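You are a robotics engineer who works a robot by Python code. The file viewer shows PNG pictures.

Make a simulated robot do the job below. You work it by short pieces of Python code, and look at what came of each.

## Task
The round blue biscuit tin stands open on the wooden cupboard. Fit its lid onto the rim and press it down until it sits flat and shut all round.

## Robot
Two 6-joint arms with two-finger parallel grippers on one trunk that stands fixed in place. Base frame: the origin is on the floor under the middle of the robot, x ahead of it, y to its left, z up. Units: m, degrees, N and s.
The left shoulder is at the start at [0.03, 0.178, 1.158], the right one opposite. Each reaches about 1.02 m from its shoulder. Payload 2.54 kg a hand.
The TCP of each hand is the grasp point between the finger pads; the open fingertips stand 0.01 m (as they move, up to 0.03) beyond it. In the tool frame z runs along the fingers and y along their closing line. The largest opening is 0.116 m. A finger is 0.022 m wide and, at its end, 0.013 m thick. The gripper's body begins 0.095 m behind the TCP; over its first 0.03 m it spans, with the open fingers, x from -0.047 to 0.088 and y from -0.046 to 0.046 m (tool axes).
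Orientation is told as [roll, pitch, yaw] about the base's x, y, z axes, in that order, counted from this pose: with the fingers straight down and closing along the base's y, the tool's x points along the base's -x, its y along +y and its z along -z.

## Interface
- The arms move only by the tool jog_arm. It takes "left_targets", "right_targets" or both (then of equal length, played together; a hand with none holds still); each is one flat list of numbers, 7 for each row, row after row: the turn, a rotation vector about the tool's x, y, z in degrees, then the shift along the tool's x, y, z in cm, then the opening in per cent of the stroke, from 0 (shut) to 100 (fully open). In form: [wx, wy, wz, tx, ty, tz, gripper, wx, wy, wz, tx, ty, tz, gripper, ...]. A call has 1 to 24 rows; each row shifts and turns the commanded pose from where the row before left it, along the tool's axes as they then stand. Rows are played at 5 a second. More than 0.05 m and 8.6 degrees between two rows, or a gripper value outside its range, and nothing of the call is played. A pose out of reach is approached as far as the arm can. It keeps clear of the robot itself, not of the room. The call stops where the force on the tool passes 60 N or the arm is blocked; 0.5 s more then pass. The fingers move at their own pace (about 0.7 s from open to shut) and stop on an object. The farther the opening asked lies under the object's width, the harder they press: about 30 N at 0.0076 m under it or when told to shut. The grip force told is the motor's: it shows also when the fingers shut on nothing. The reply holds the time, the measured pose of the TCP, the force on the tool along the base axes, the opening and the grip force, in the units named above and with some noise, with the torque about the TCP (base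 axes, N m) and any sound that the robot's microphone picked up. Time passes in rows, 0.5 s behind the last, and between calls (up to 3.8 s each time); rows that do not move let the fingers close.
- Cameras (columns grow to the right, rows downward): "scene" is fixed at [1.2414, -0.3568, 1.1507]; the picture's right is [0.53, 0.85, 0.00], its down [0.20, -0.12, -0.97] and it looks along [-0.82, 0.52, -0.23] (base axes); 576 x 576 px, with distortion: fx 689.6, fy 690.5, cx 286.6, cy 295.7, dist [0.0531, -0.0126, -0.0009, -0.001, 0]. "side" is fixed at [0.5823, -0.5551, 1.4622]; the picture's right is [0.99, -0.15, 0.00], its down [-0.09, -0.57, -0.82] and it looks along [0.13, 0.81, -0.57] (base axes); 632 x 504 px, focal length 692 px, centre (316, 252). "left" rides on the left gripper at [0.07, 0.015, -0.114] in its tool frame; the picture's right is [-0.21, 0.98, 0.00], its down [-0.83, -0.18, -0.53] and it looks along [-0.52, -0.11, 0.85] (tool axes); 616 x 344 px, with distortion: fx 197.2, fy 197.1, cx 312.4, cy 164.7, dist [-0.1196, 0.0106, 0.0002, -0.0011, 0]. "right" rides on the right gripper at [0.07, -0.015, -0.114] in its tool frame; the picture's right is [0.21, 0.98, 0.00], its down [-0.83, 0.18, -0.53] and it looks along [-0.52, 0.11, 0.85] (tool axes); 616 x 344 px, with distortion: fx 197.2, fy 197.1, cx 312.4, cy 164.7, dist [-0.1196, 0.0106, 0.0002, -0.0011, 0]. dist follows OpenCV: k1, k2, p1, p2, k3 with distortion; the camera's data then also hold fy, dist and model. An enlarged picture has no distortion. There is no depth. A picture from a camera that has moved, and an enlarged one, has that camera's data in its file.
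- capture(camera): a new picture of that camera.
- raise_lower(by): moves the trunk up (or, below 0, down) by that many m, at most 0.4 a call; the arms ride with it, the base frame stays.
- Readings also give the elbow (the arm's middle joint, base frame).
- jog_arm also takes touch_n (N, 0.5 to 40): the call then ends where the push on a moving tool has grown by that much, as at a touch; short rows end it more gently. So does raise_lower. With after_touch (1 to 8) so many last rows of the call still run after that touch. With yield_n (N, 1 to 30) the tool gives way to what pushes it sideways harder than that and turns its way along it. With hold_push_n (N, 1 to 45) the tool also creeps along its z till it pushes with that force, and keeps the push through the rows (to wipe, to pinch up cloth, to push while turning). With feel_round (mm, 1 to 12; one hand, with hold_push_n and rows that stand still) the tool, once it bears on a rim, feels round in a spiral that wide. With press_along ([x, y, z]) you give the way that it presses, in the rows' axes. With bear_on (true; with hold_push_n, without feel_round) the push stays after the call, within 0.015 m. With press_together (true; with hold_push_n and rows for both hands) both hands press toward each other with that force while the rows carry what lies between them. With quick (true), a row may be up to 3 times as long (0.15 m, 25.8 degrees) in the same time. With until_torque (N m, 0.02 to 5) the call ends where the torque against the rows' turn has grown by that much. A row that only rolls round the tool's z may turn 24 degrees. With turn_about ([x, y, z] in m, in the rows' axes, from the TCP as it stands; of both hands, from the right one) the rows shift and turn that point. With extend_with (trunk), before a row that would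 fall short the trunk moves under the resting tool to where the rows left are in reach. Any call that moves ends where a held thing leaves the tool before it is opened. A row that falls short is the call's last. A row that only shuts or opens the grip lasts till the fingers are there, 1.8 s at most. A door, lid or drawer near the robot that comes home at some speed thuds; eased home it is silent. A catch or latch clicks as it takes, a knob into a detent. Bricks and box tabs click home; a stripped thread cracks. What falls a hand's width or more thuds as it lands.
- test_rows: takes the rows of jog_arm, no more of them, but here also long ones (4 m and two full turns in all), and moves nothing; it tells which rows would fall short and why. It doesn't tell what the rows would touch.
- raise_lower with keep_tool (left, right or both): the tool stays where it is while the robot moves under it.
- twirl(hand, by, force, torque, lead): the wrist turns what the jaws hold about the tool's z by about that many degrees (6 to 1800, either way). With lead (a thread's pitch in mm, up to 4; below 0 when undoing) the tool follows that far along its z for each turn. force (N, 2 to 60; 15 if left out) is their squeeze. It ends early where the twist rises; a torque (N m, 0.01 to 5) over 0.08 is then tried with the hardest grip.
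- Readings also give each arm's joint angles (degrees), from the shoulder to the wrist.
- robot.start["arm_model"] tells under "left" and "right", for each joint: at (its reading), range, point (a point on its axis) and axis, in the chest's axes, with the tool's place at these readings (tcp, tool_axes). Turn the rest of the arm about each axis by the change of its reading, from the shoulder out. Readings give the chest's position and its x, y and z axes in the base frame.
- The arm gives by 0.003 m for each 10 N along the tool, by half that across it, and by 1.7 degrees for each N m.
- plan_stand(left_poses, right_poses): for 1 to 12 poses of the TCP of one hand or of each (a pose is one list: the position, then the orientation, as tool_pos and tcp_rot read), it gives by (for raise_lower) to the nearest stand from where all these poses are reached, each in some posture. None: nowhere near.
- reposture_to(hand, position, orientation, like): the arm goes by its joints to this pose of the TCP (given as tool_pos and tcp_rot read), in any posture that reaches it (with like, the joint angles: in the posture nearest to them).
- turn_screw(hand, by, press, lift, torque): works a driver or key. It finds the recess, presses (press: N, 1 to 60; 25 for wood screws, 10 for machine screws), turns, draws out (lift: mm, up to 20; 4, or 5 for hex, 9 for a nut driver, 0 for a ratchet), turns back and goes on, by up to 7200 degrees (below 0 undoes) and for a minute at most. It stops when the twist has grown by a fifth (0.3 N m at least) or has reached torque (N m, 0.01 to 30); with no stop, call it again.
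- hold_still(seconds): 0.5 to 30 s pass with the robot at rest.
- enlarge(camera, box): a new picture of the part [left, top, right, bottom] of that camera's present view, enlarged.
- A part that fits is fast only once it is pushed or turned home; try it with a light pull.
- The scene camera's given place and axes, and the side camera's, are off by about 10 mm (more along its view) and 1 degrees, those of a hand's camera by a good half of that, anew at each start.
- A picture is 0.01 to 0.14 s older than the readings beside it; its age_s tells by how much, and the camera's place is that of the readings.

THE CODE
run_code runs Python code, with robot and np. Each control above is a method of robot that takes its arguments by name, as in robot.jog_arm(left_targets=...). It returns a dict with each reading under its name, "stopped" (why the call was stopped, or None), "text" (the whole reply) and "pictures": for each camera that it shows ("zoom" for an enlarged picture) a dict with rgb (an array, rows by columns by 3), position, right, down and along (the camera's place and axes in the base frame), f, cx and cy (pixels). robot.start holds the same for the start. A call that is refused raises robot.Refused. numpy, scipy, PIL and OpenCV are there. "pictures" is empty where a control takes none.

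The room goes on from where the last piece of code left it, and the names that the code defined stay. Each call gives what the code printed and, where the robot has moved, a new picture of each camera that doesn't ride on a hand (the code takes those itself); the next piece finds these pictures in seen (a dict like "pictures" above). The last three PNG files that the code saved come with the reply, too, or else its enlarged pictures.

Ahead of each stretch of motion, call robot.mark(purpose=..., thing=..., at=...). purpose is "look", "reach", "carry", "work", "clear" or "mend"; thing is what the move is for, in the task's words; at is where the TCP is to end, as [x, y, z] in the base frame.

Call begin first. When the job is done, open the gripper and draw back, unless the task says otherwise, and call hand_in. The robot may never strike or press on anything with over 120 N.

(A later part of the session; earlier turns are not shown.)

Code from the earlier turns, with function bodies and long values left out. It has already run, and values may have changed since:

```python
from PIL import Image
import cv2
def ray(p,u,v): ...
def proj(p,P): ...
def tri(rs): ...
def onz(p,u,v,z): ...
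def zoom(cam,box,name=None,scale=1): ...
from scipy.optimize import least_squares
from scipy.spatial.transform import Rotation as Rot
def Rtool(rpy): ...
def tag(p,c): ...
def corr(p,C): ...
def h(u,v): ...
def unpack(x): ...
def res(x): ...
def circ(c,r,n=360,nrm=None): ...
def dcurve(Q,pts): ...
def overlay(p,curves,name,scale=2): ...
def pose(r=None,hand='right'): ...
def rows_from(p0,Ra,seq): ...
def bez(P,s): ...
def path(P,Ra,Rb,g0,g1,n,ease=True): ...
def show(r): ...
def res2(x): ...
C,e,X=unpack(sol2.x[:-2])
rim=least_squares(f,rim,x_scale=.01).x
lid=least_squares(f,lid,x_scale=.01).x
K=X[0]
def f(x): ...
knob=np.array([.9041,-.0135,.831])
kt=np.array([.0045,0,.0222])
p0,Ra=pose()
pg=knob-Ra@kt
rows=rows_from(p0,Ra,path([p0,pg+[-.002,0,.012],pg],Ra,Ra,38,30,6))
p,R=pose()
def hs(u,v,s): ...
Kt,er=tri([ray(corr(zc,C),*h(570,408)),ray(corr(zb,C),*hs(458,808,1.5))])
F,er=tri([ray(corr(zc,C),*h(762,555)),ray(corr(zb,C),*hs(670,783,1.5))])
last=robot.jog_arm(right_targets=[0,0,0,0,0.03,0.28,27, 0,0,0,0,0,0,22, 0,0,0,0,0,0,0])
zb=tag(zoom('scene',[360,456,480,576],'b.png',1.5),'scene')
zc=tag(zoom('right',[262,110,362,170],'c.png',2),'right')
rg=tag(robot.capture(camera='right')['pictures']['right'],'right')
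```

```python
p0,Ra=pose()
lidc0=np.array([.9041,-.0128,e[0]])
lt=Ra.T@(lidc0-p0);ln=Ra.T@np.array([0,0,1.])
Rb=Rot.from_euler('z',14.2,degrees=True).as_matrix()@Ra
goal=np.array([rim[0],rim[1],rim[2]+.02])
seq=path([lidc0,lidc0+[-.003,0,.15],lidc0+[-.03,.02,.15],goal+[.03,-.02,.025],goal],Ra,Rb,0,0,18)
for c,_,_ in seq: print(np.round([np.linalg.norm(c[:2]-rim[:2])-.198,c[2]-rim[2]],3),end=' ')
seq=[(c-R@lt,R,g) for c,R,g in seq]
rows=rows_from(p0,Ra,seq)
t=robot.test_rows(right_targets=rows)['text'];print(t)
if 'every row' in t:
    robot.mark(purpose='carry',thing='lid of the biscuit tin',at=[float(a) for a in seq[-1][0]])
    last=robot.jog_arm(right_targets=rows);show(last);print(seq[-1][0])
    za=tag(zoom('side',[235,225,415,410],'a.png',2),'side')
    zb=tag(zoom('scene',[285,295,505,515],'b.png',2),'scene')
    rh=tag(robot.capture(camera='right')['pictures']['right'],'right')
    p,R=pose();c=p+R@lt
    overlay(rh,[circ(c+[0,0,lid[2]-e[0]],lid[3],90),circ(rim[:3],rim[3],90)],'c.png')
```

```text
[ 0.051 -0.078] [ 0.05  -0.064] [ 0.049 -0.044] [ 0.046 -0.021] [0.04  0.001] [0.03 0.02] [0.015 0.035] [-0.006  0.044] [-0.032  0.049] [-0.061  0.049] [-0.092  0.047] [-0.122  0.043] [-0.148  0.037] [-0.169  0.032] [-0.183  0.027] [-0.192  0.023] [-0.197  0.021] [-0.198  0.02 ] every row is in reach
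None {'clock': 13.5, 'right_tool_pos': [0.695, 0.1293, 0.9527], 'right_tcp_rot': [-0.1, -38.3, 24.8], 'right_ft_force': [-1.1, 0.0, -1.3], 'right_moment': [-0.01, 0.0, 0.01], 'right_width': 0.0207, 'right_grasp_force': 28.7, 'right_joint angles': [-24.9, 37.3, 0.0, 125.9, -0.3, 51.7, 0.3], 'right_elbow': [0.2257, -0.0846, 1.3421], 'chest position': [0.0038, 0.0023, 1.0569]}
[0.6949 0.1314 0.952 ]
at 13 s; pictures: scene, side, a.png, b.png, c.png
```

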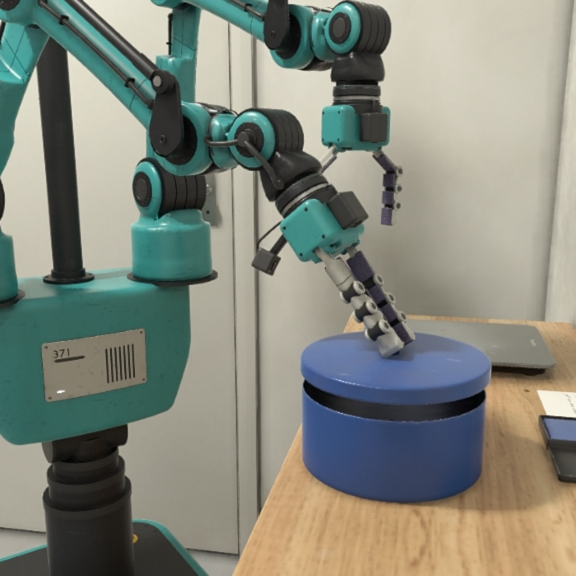

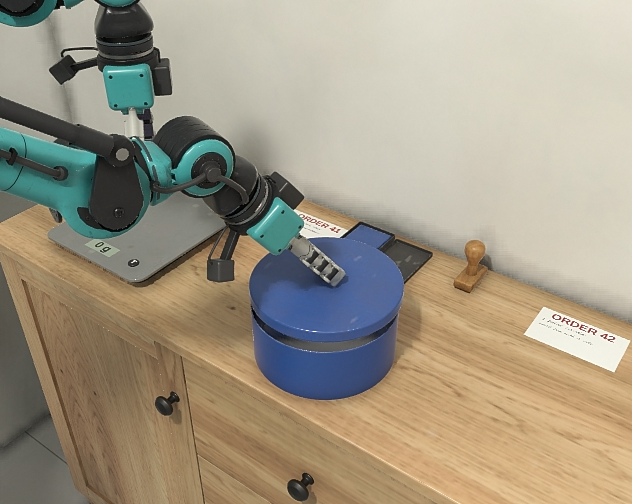

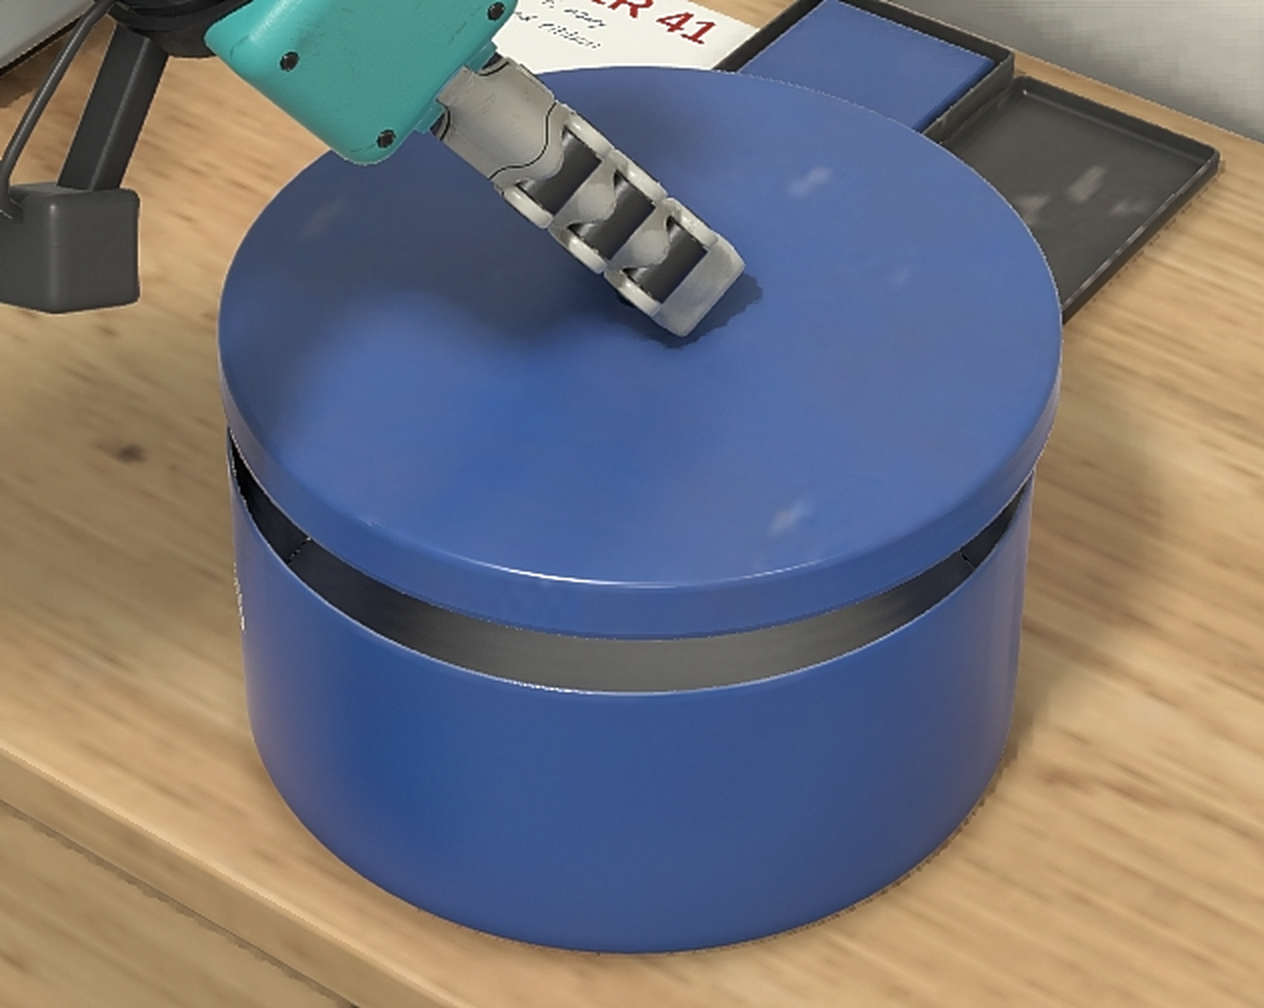

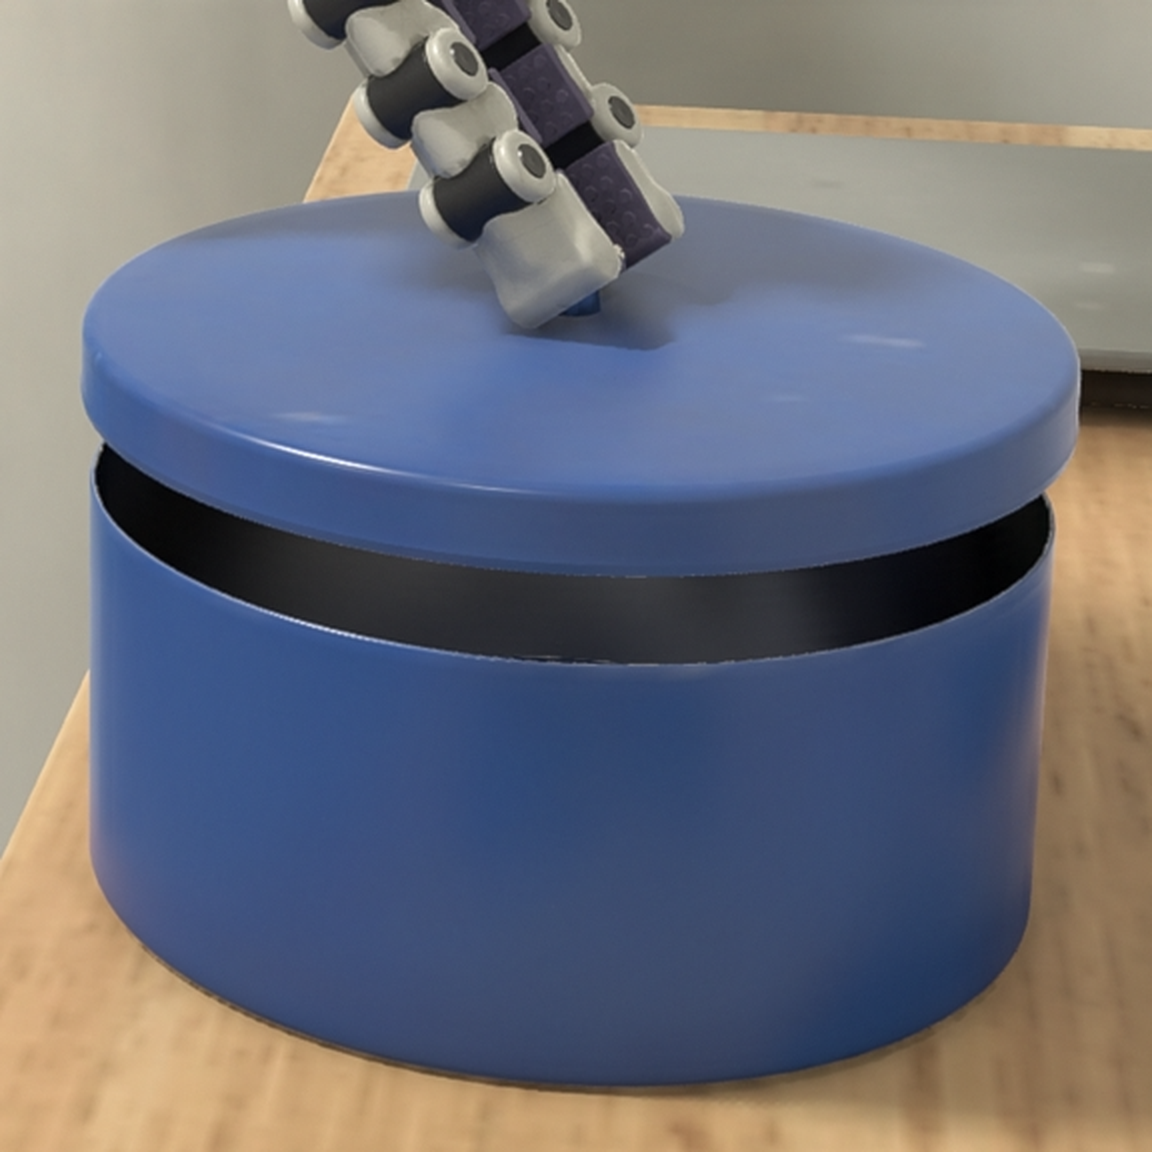

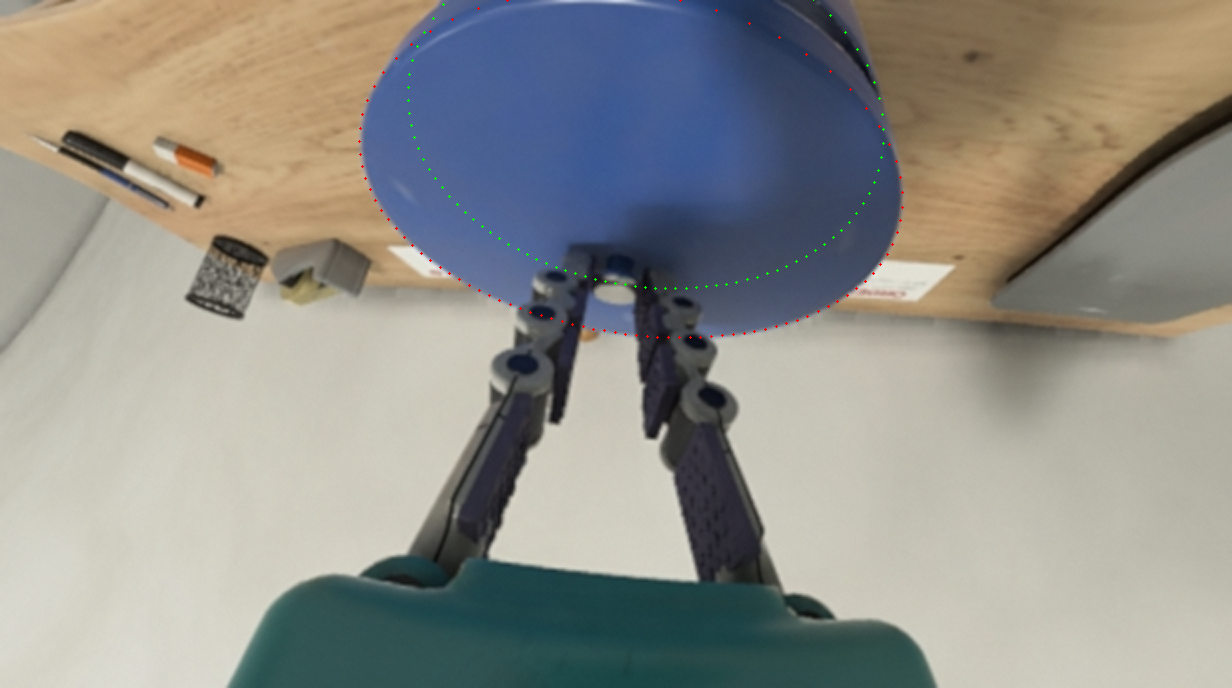

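```python
from scipy.ndimage import map_coordinates, gaussian_filter
from scipy.spatial import ConvexHull
lf=tag(robot.capture(camera='left')['pictures']['left'],'left')
uv=proj(corr(lf,C),np.r_[circ([*rim[:2],.925],.105),circ([*rim[:2],.8],.105)]);lbox=[int(a) for a in (*(uv.min(0)-5),*(uv.max(0)+5))]
zl=tag(zoom('left',lbox),'left')
def lidmodel(x,r=.0995,H=.0135):
    Rr=Rot.from_rotvec([x[3],x[4],0])
    P=np.r_[circ([0,0,0.0005],r,180),circ([0,0,H-.001],r,180),circ([0,0,H+.0004],r-.0006,180),circ([0,0,H+.001],r-.002,180)]
    return Rr.apply(P)+x[:3]
def tinmodel(x):
    return np.r_[circ(x[:3],x[3],180),circ([x[0],x[1],x[4]],x[3],180)]
def hull(p,P):
    Q=proj(corr(p,C),P);H=ConvexHull(Q);return Q[H.vertices],H.equations
def hdist(p,P,pts):
    _,E=hull(p,P);return (pts@E[:,:2].T+E[:,2]).max(1)
def edges(p,P,w=9,step=6,thr=6):
    Q,E=hull(p,P);Q=np.r_[Q,Q[:1]];L=np.r_[0,np.cumsum(np.linalg.norm(np.diff(Q,axis=0),axis=1))]
    s=np.arange(0,L[-1],step);pts=np.stack([np.interp(s,L,Q[:,0]),np.interp(s,L,Q[:,1])],1)
    n=E[(pts@E[:,:2].T+E[:,2]).argmax(1),:2]
    im=p['rgb'].astype(float);B=gaussian_filter(im[...,2]-im[...,0],.7)
    t=np.arange(-w,w+.01,.25);out=[]
    for q,m in zip(pts,n):
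        xy=q+t[:,None]*m
        if xy.min()<1 or xy[:,0].max()>B.shape[1]-2 or xy[:,1].max()>B.shape[0]-2: continue
        v=map_coordinates(B,[xy[:,1],xy[:,0]],order=1);g=-np.gradient(gaussian_filter(v,2),t);i=g.argmax()
        if g[i]>thr and 3<i<len(t)-4: out.append(xy[i])
    return np.array(out)
def drawpts(p,sets,name,scale=2):
    im=cv2.resize(p['rgb'],None,fx=scale,fy=scale,interpolation=cv2.INTER_CUBIC)
    for k,S_ in enumerate(sets):
        for u,v in S_: cv2.circle(im,(int(round((u+.5)*scale-.5)),int(round((v+.5)*scale-.5))),2,[(255,0,0),(0,255,0),(255,255,0)][k],-1)
    Image.fromarray(im).save(name)
pics=[za,zb,zl]
xl=np.r_[c,0,0,.0995,.0135];xt=np.r_[rim,e[0]+.001]
for it in range(3):
    w=[9,4,3][it]
    EL=[edges(p,lidmodel(xl,*xl[5:]),w) for p in pics]
    ET=[edges(p,tinmodel(xt),w) for p in pics]
    ET=[E_[hdist(p,lidmodel(xl,*xl[5:]),E_)>6] for p,E_ in zip(pics,ET)]
    sl=least_squares(lambda x:np.concatenate([hdist(p,lidmodel(x,*x[5:]),E_) for p,E_ in zip(pics,EL)]),xl,loss='cauchy',f_scale=.7,x_scale=.01);xl=sl.x
    st=least_squares(lambda x:np.r_[np.concatenate([hdist(p,tinmodel(x),E_) for p,E_ in zip(pics,ET)]),(x[2]-rim[2])/.0005],xt,loss='cauchy',f_scale=.7,x_scale=.01);xt=st.x
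    print(xl,np.degrees(xl[3:5]),np.median(np.abs(sl.fun)),xt,np.median(np.abs(st.fun)))
print(c,rim)
for p,a,b,nm in zip(pics,EL,ET,'abc'): drawpts(p,[a,b],nm+'.png')
```

```text
[ 0.7053  0.134   0.9055  0.0054 -0.0004  0.0995  0.0157] [ 0.3106 -0.0243] 0.3253131894244845 [0.7037 0.1349 0.8866 0.0975 0.804 ] 0.38284930907980197
[ 0.7053  0.134   0.9055  0.0052 -0.0005  0.0995  0.0157] [ 0.3    -0.0313] 0.2697543565496403 [0.7037 0.1349 0.8866 0.0976 0.804 ] 0.4459424158704337
[ 0.7053  0.134   0.9055  0.0053 -0.0006  0.0995  0.0158] [ 0.3021 -0.0325] 0.25350216184136676 [0.7036 0.1349 0.8866 0.0976 0.804 ] 0.48456669146805
[0.7042 0.1331 0.9072] [0.704  0.1351 0.8865 0.0972]
at 13 s; pictures: a.png, b.png, c.png
```

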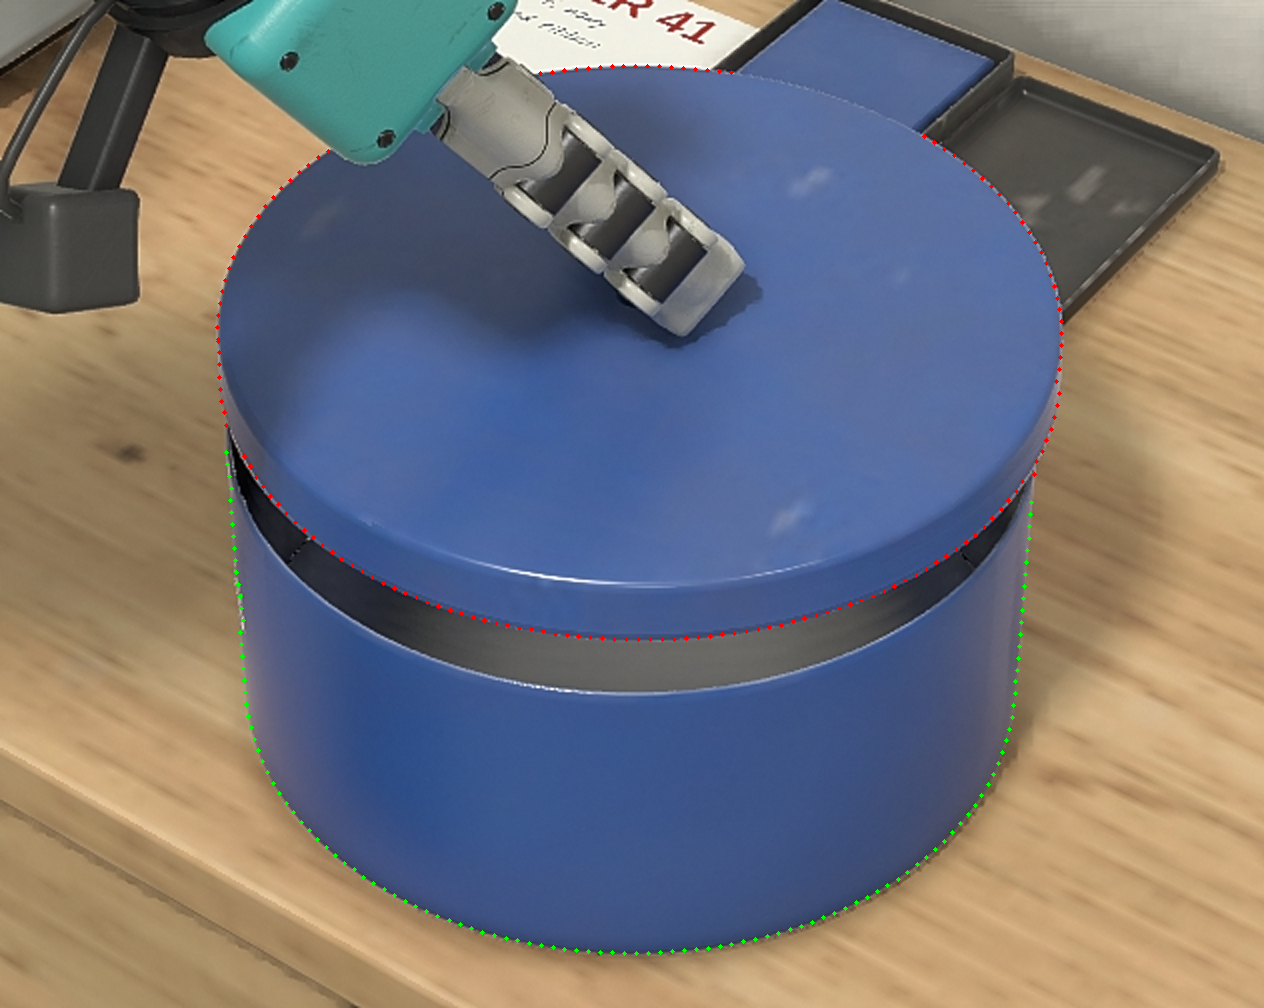

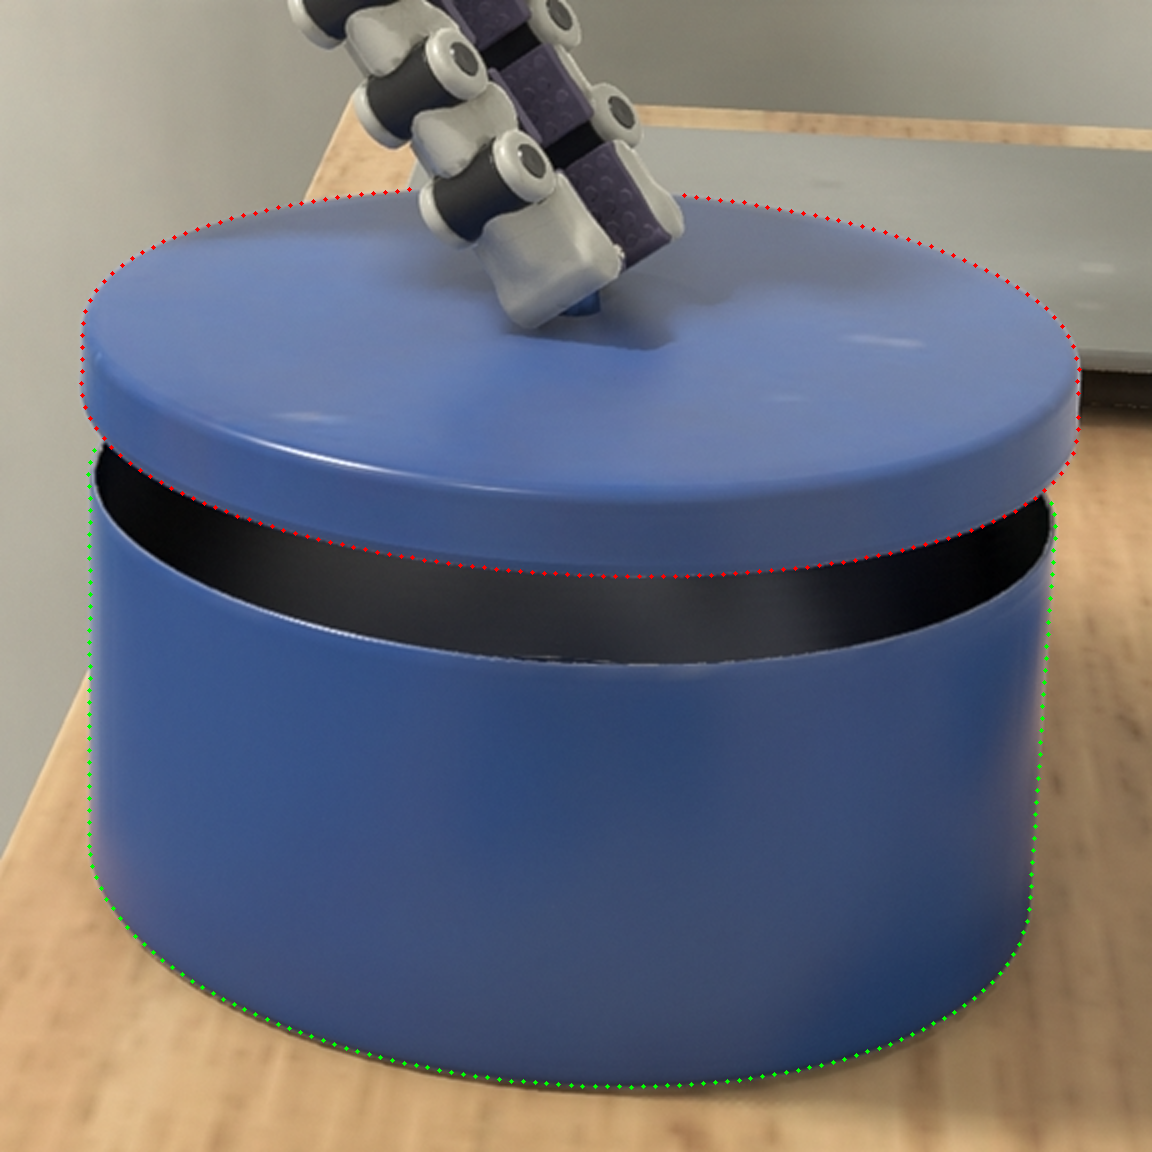

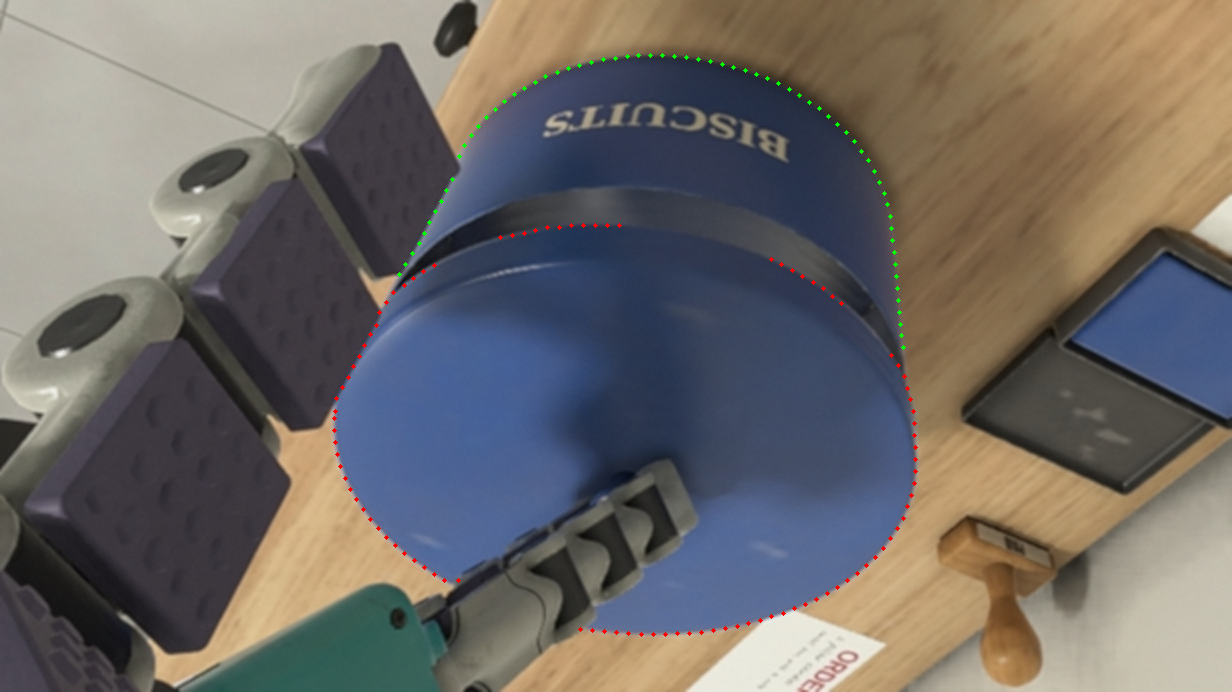

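```python
def measure(xl0,xt0,ws=(9,4,3),draw=True):
    pics=[tag(zoom('side',[235,225,415,410]),'side'),tag(zoom('scene',[285,295,505,515]),'scene'),tag(zoom('left',lbox),'left')]
    xl=np.array(xl0[:5]);xt=np.array(xt0);sh=(.0995,.0157)
    for w in ws:
        EL=[edges(p,lidmodel(xl,*sh),w) for p in pics]
        ET=[edges(p,tinmodel(xt),w) for p in pics]
        ET=[E_[hdist(p,lidmodel(xl,*sh),E_)>6] for p,E_ in zip(pics,ET)]
        sl=least_squares(lambda x:np.concatenate([hdist(p,lidmodel(x,*sh),E_) for p,E_ in zip(pics,EL)]),xl,loss='cauchy',f_scale=.7,x_scale=.01);xl=sl.x
        st=least_squares(lambda x:np.concatenate([hdist(p,tinmodel(np.r_[x,xt[2:]]),E_) for p,E_ in zip(pics,ET)]),xt[:2],loss='cauchy',f_scale=.7,x_scale=.01);xt=np.r_[st.x,xt[2:]]
    print('lid',xl[:3],'tilt',np.degrees(xl[3:5]),'tin',xt[:3],'lid-rim mm',(xl[:3]-xt[:3])*1000,'res',np.median(np.abs(sl.fun)),np.median(np.abs(st.fun)))
    for p,a,b,nm in zip(pics,EL,ET,'abc'): drawpts(p,[a,b] if draw else [],nm+'.png')
    return xl,xt,pics
p0,Ra=pose()
Rb=Rot.from_rotvec([-xl[3],-xl[4],0]).as_matrix()@Ra
lt=Ra.T@(xl[:3]-p0)
goal=np.array([.7037,.1349,.8866+.0035])
seq=[(c_-R_@lt,R_,g) for c_,R_,g in path([xl[:3],goal+[0,0,.008],goal],Ra,Rb,0,0,4)]
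robot.mark(purpose='carry',thing='lid of the biscuit tin',at=[float(a) for a in seq[-1][0]])
last=robot.jog_arm(right_targets=rows_from(p0,Ra,seq));show(last);print(seq[-1][0])
p,R=pose()
xl,xt,pics=measure(np.r_[p+R@lt,0,0],xt)
```

```text
None {'clock': 14.6, 'right_tool_pos': [0.6943, 0.1297, 0.9374], 'right_tcp_rot': [-0.6, -37.8, 25.1], 'right_ft_force': [-0.3, 0.0, -1.4], 'right_moment': [0.01, 0.0, -0.04], 'right_width': 0.0207, 'right_grasp_force': 29.1, 'right_joint angles': [-25.1, 38.6, 0.0, 127.8, -0.7, 52.1, 0.5], 'right_elbow': [0.2294, -0.0864, 1.3356], 'chest position': [0.0038, 0.0023, 1.0569]}
[0.6934 0.1304 0.9373]
lid [0.7024 0.1351 0.891 ] tilt [-0.1681  0.2914] tin [0.7037 0.1349 0.8866] lid-rim mm [-1.2202  0.2135  4.379 ] res 0.25472878547959965 0.4895689644890808
at 15 s; pictures: scene, side, a.png, b.png, c.png
```

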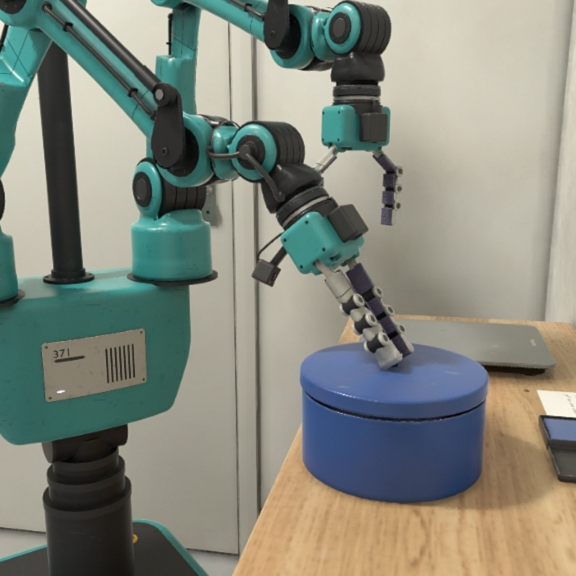

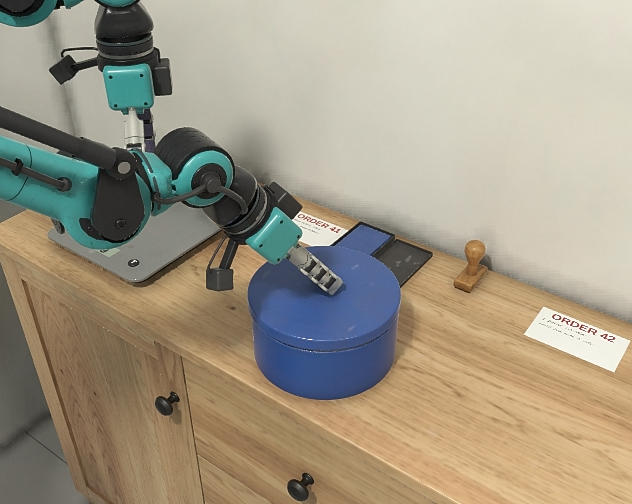

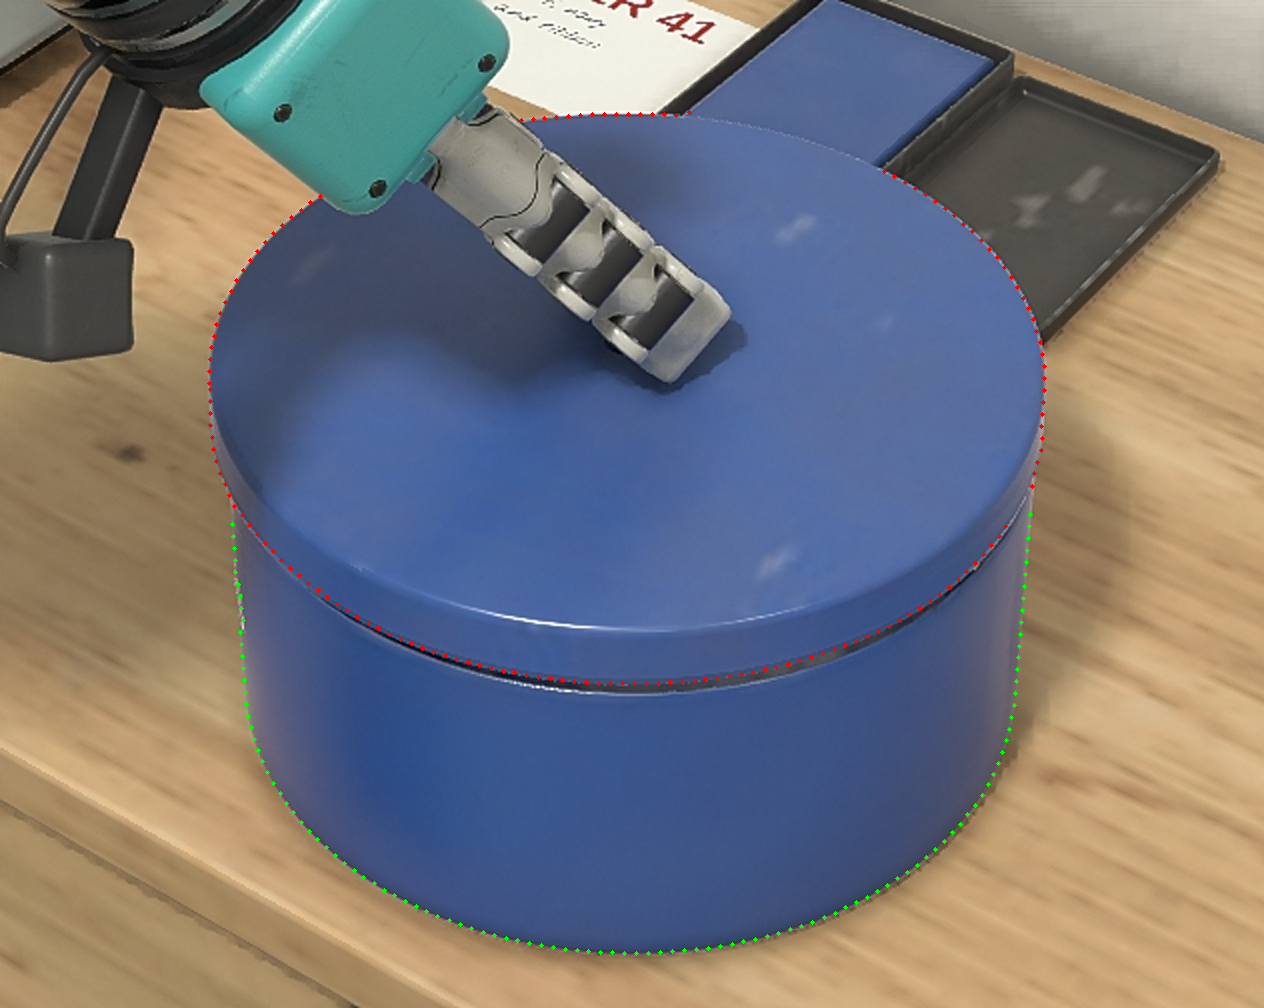

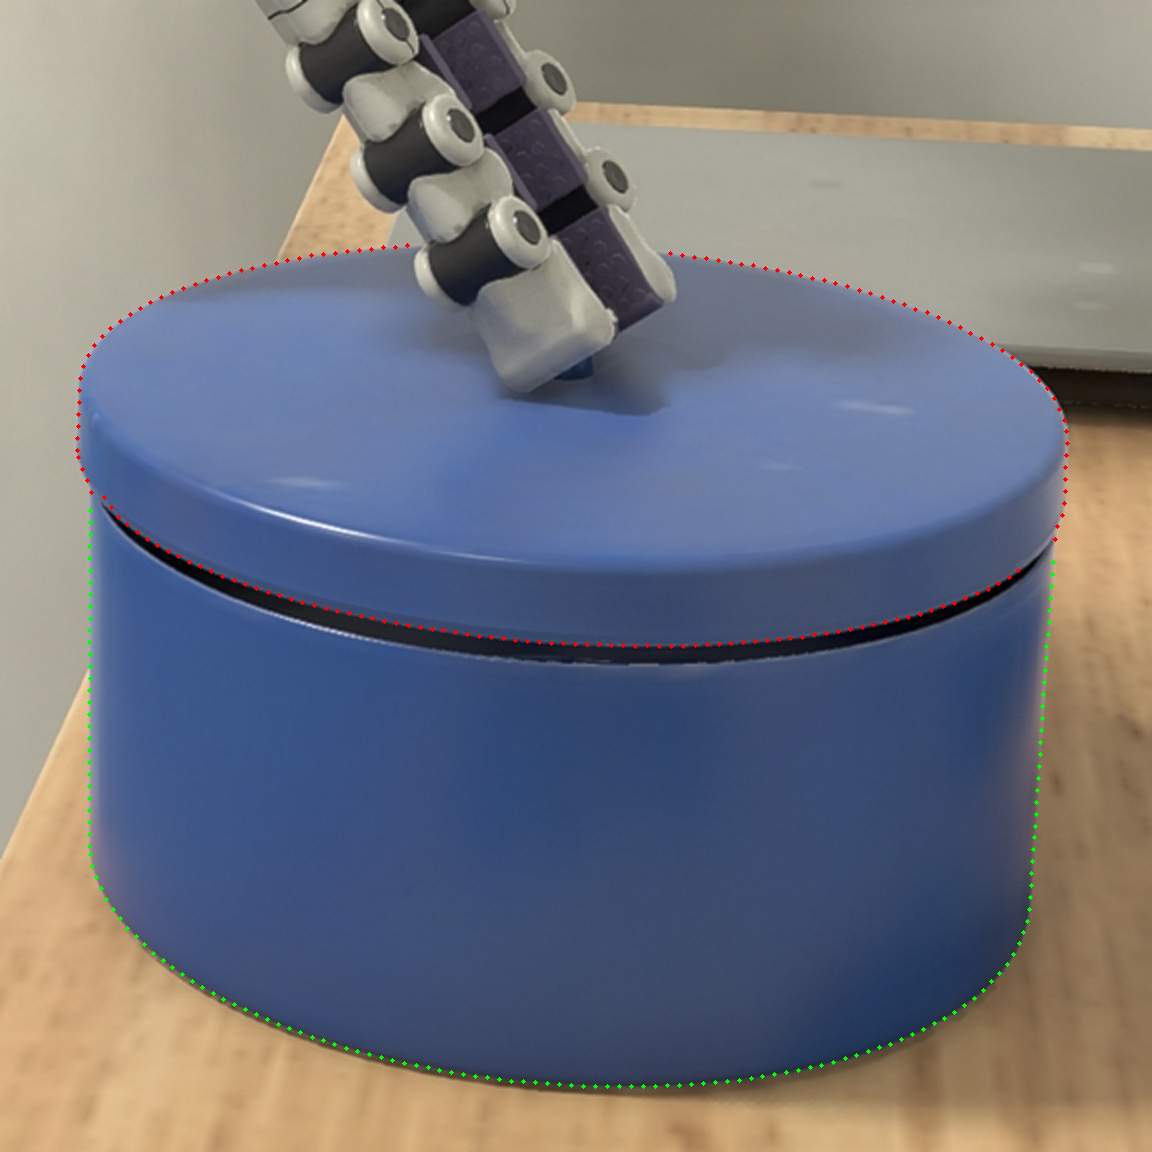

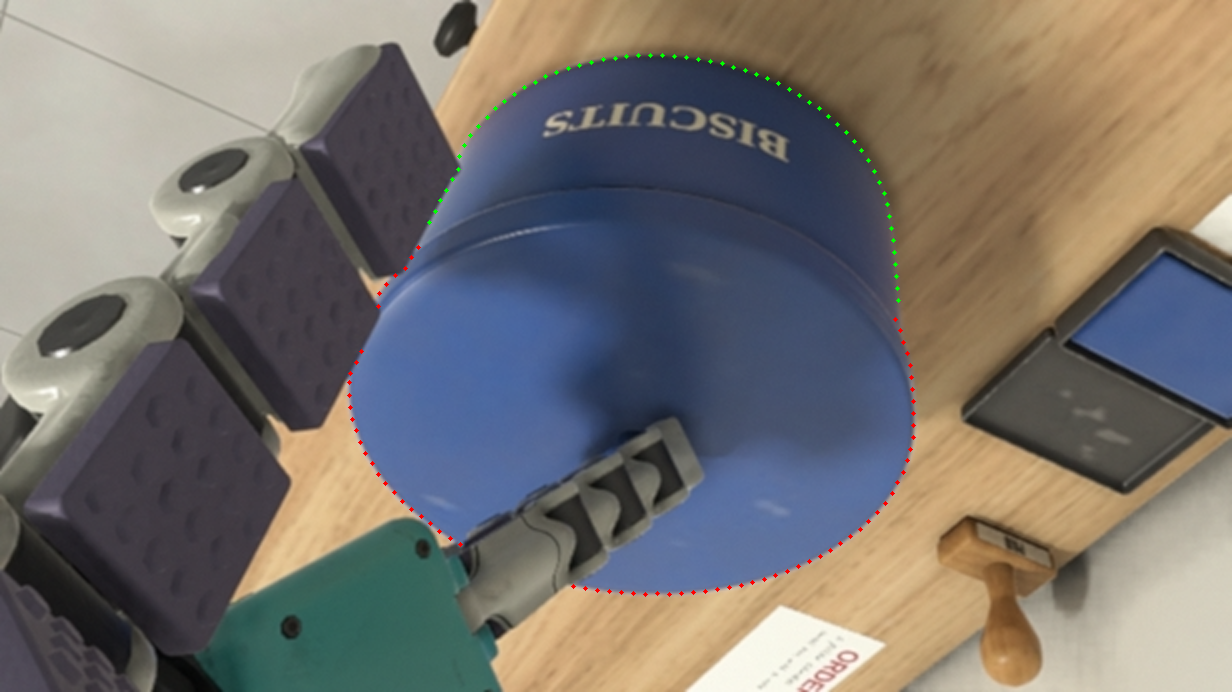

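```python
p0,Ra=pose();lt=Ra.T@(xl[:3]-p0)
d=np.array([.0011,-.0002,0])
seq=[(p0+d+[0,0,-.002*(i+1)],Ra,0) for i in range(11)]
robot.mark(purpose='carry',thing='lid of the biscuit tin',at=[float(a) for a in p0+d+[0,0,-.014]])
last=robot.jog_arm(right_targets=rows_from(p0,Ra,seq),touch_n=8);print(last['text'])
p,R=pose();print(p-p0)
xl,xt,pics=measure(np.r_[p+R@lt,0,0],xt,draw=False)
```

```text
clock: 17.6
left_tool_pos: [0.4898, 0.2496, 1.0359]
left_tcp_rot: [-0.1, 0.1, 0.0]
left_ft_force: [0.7, -0.1, -0.2]
left_moment: [0.01, -0.02, -0.02]
left_width: 0.116
left_grasp_force: 0.0
left_joint angles: [8.9, 9.5, 0.0, 112.2, 0.0, 89.9, -8.9]
left_elbow: [0.0887, 0.1887, 1.4076]
right_tool_pos: [0.6948, 0.1315, 0.9189]
right_tcp_rot: [-0.3, -37.6, 24.9]
right_ft_force: [-1.7, 0.7, -0.2]
right_moment: [0.06, 0.01, -0.01]
right_width: 0.0207
right_grasp_force: 29.2
right_joint angles: [-25.1, 40.6, 0.0, 130.1, -0.6, 52.1, 0.5]
right_elbow: [0.2376, -0.0832, 1.3275]
right joints allow a turn about the tool's z of: [170.0, -170.0]
trunk travel left (down, up): [-0.106, 0.434]
chest position: [0.0036, 0.0022, 1.0569]
chest axes: [[1.0, 0.0001, -0.0028], [-0.0001, 1.0, -0.0009], [0.0028, 0.0009, 1.0]]
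heard: snap
stopped in row 11 (right hand): the force on the tool changed by as much as was asked; the commanded pose now lies on the row's line, as far along as the tool got
[ 0.0005  0.0018 -0.0185]
lid [0.7035 0.1352 0.8732] tilt [-0.3089 -0.1746] tin [0.7036 0.1352 0.8866] lid-rim mm [ -0.1012  -0.0075 -13.4307] res 0.3239137702597681 0.4839843727567654
at 18 s; pictures: scene, side, a.png, b.png, c.png
```

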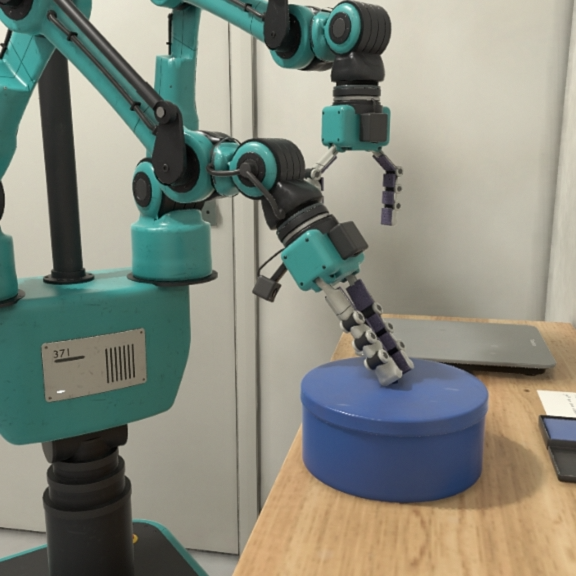

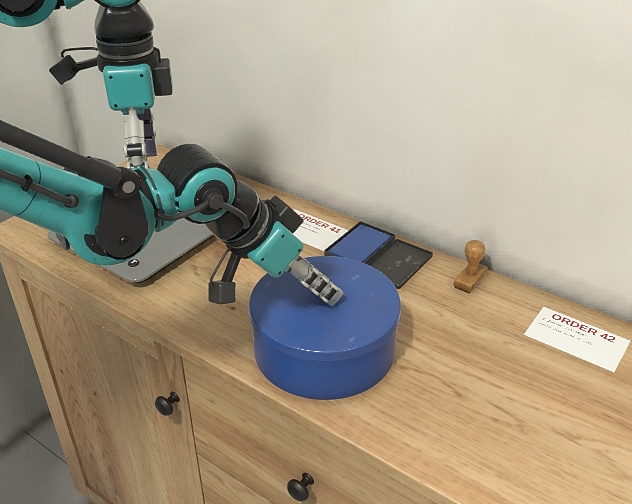

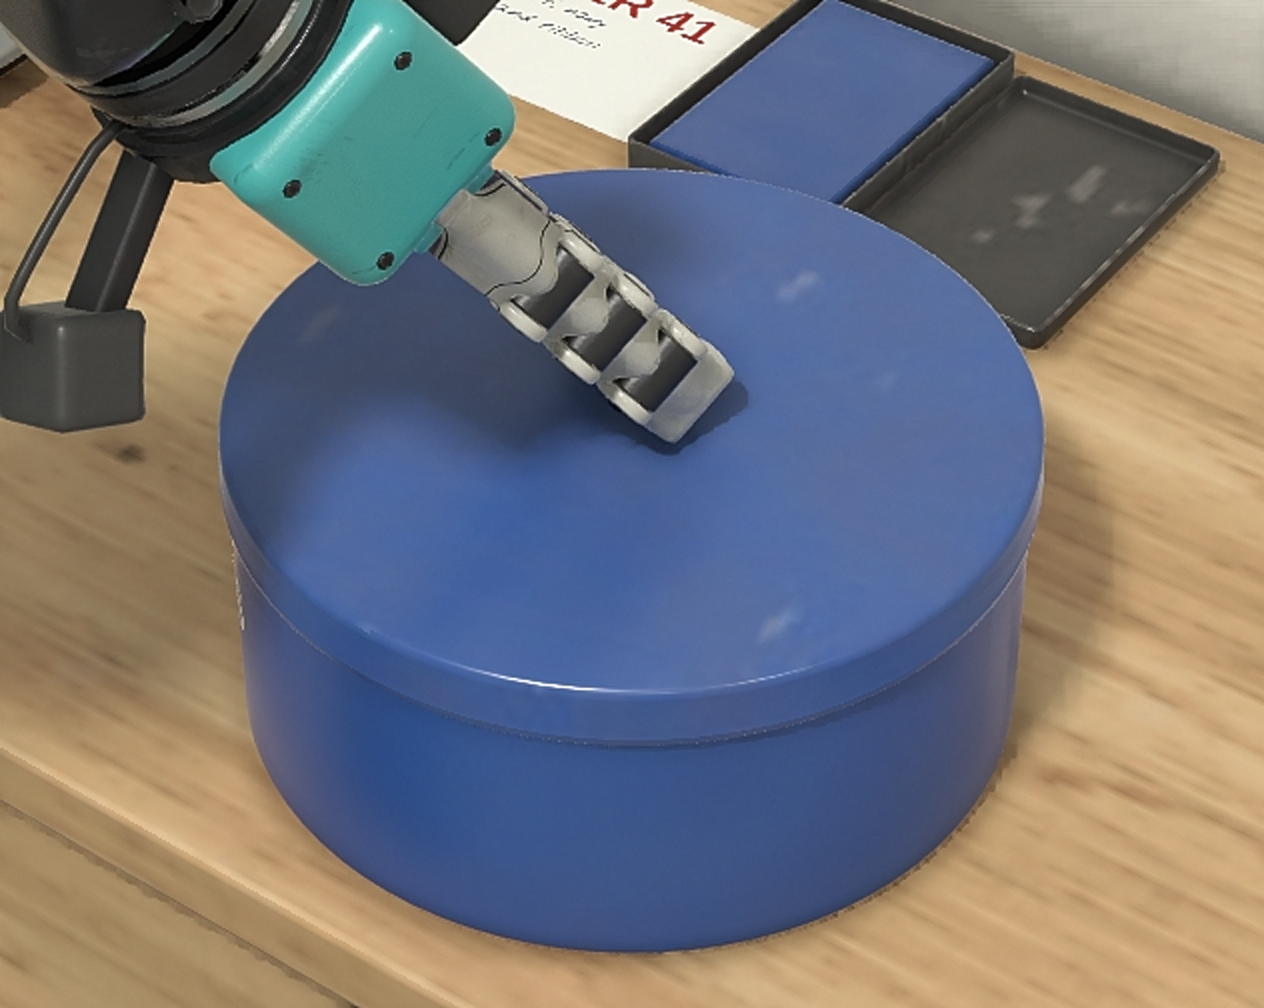

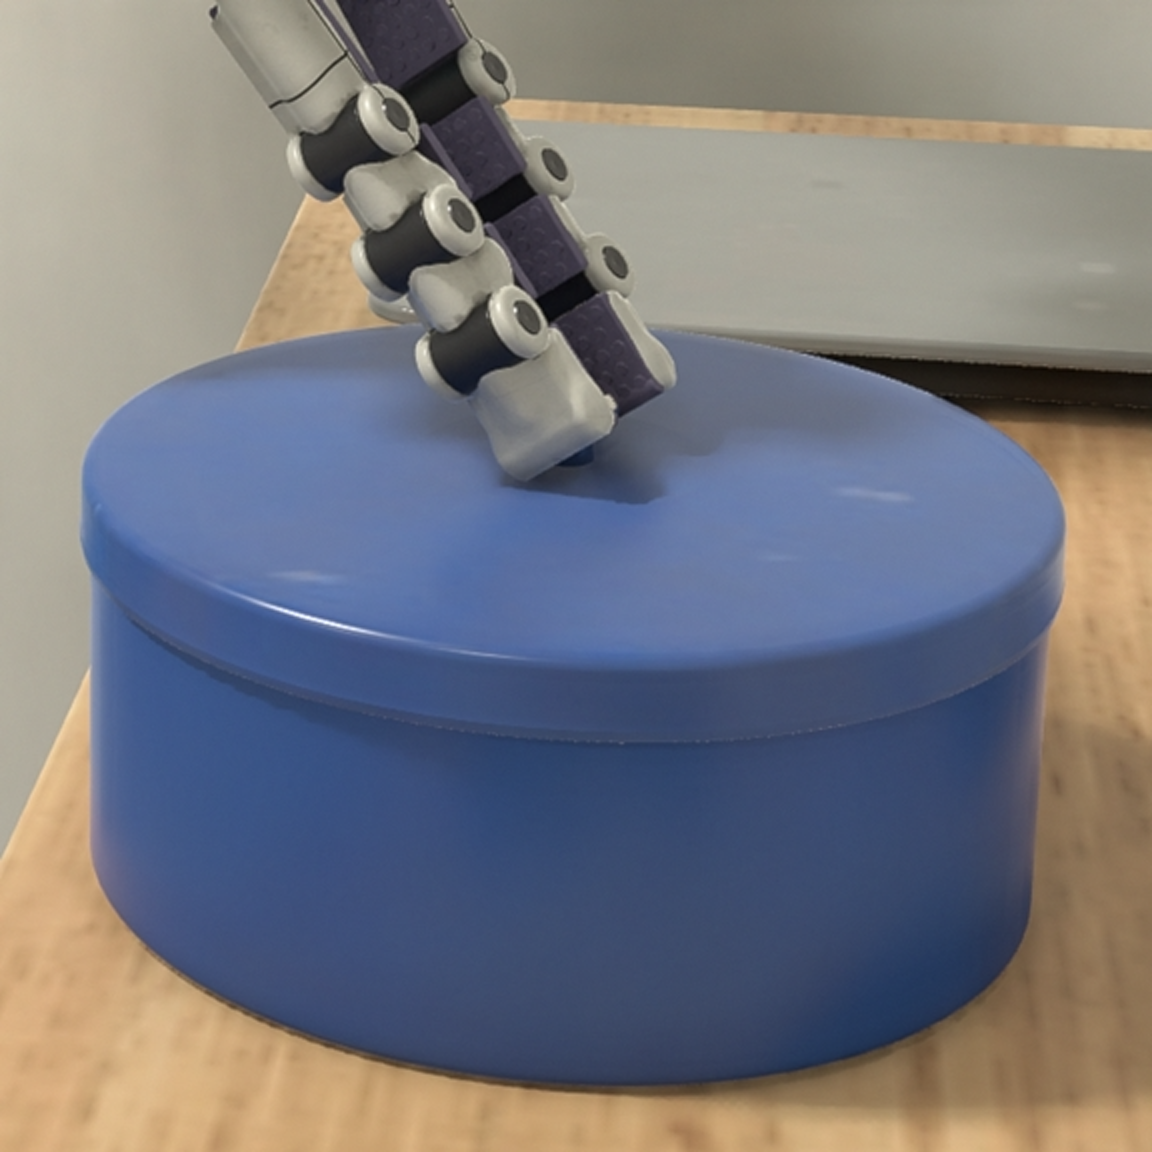

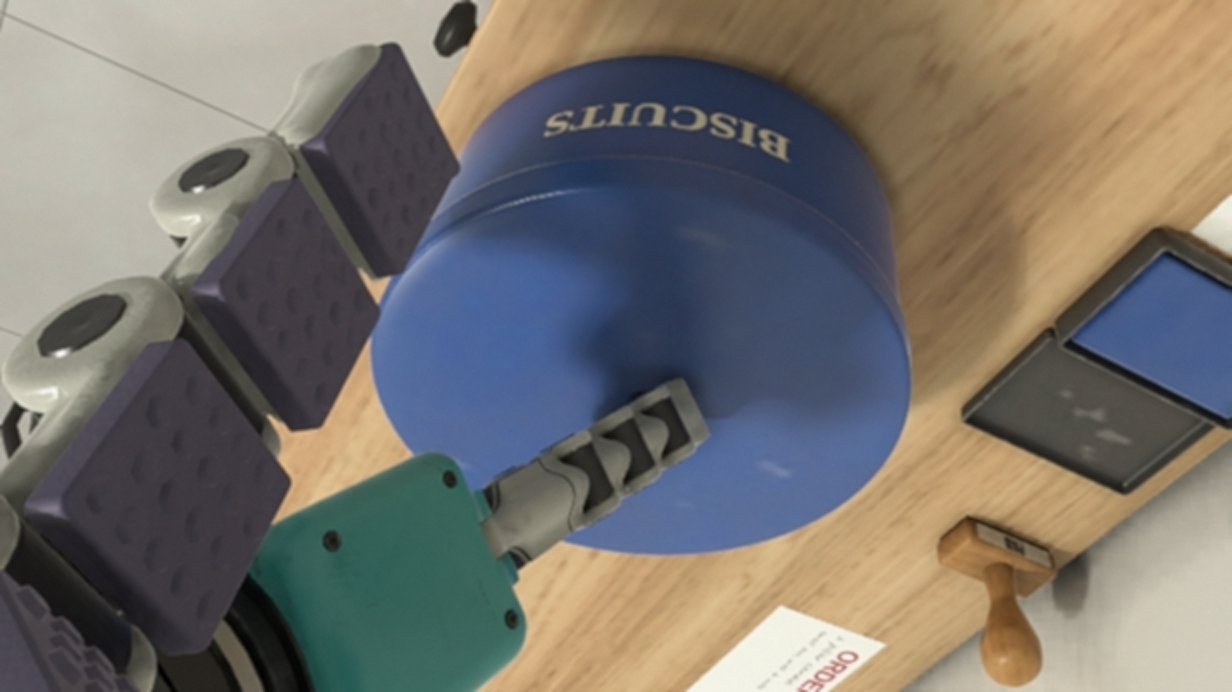

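```python
p0,Ra=pose()
Ft=Ra.T@np.array([0,0,-28.]);dt=Ft*np.array([.015,.015,.03])  # cm, arm's give for a purely vertical push
print(dt)
robot.mark(purpose='work',thing='lid of the biscuit tin',at=[float(a) for a in p0+[0,0,-.002]])
rows=[float(a) for a in [0,0,0,*(dt/5),0]]*5+[0,0,0,0,0,0,0]*3
last=robot.jog_arm(right_targets=rows,touch_n=36);print(last['text'])
p,R=pose();print(p-p0)
xl,xt,pics=measure(xl,xt,ws=(6,3,3),draw=True)
```

```text
[0.2563 0.0017 0.6655]
clock: 19.4
left_tool_pos: [0.4872, 0.2492, 1.0369]
left_tcp_rot: [0.0, 0.0, 0.0]
left_ft_force: [0.1, 0.8, -0.2]
left_mean force: [-0.08, 0.16, 0.2]
left_moment: [0.01, 0.05, 0.0]
left_width: 0.116
left_grasp_force: 0.2
left_joint angles: [8.9, 9.7, 0.0, 112.3, 0.0, 90.0, -8.8]
left_elbow: [0.0891, 0.1874, 1.4071]
right_tool_pos: [0.6947, 0.1315, 0.9188]
right_tcp_rot: [-0.5, -38.2, 25.0]
right_ft_force: [-4.5, -1.7, 20.0]
right_mean force: [-2.25, -2.25, 18.77]
right_moment: [0.03, -0.09, -0.01]
right_width: 0.0207
right_grasp_force: 29.1
right_joint angles: [-25.1, 41.0, 0.0, 130.4, -0.6, 51.8, 0.5]
right_elbow: [0.2411, -0.0793, 1.3252]
right joints allow a turn about the tool's z of: [170.0, -170.0]
trunk travel left (down, up): [-0.106, 0.434]
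chest position: [0.0018, 0.0007, 1.0566]
chest axes: [[1.0, 0.0, -0.0007], [0.0, 1.0, -0.0004], [0.0007, 0.0004, 1.0]]
[-0.0001  0.     -0.0001]
lid [0.7037 0.135  0.8735] tilt [-0.3323 -0.3291] tin [0.7037 0.1352 0.8866] lid-rim mm [  0.0267  -0.1579 -13.1596] res 0.5153952406661801 0.5017004210229175
at 19 s; pictures: scene, side, a.png, b.png, c.png
```

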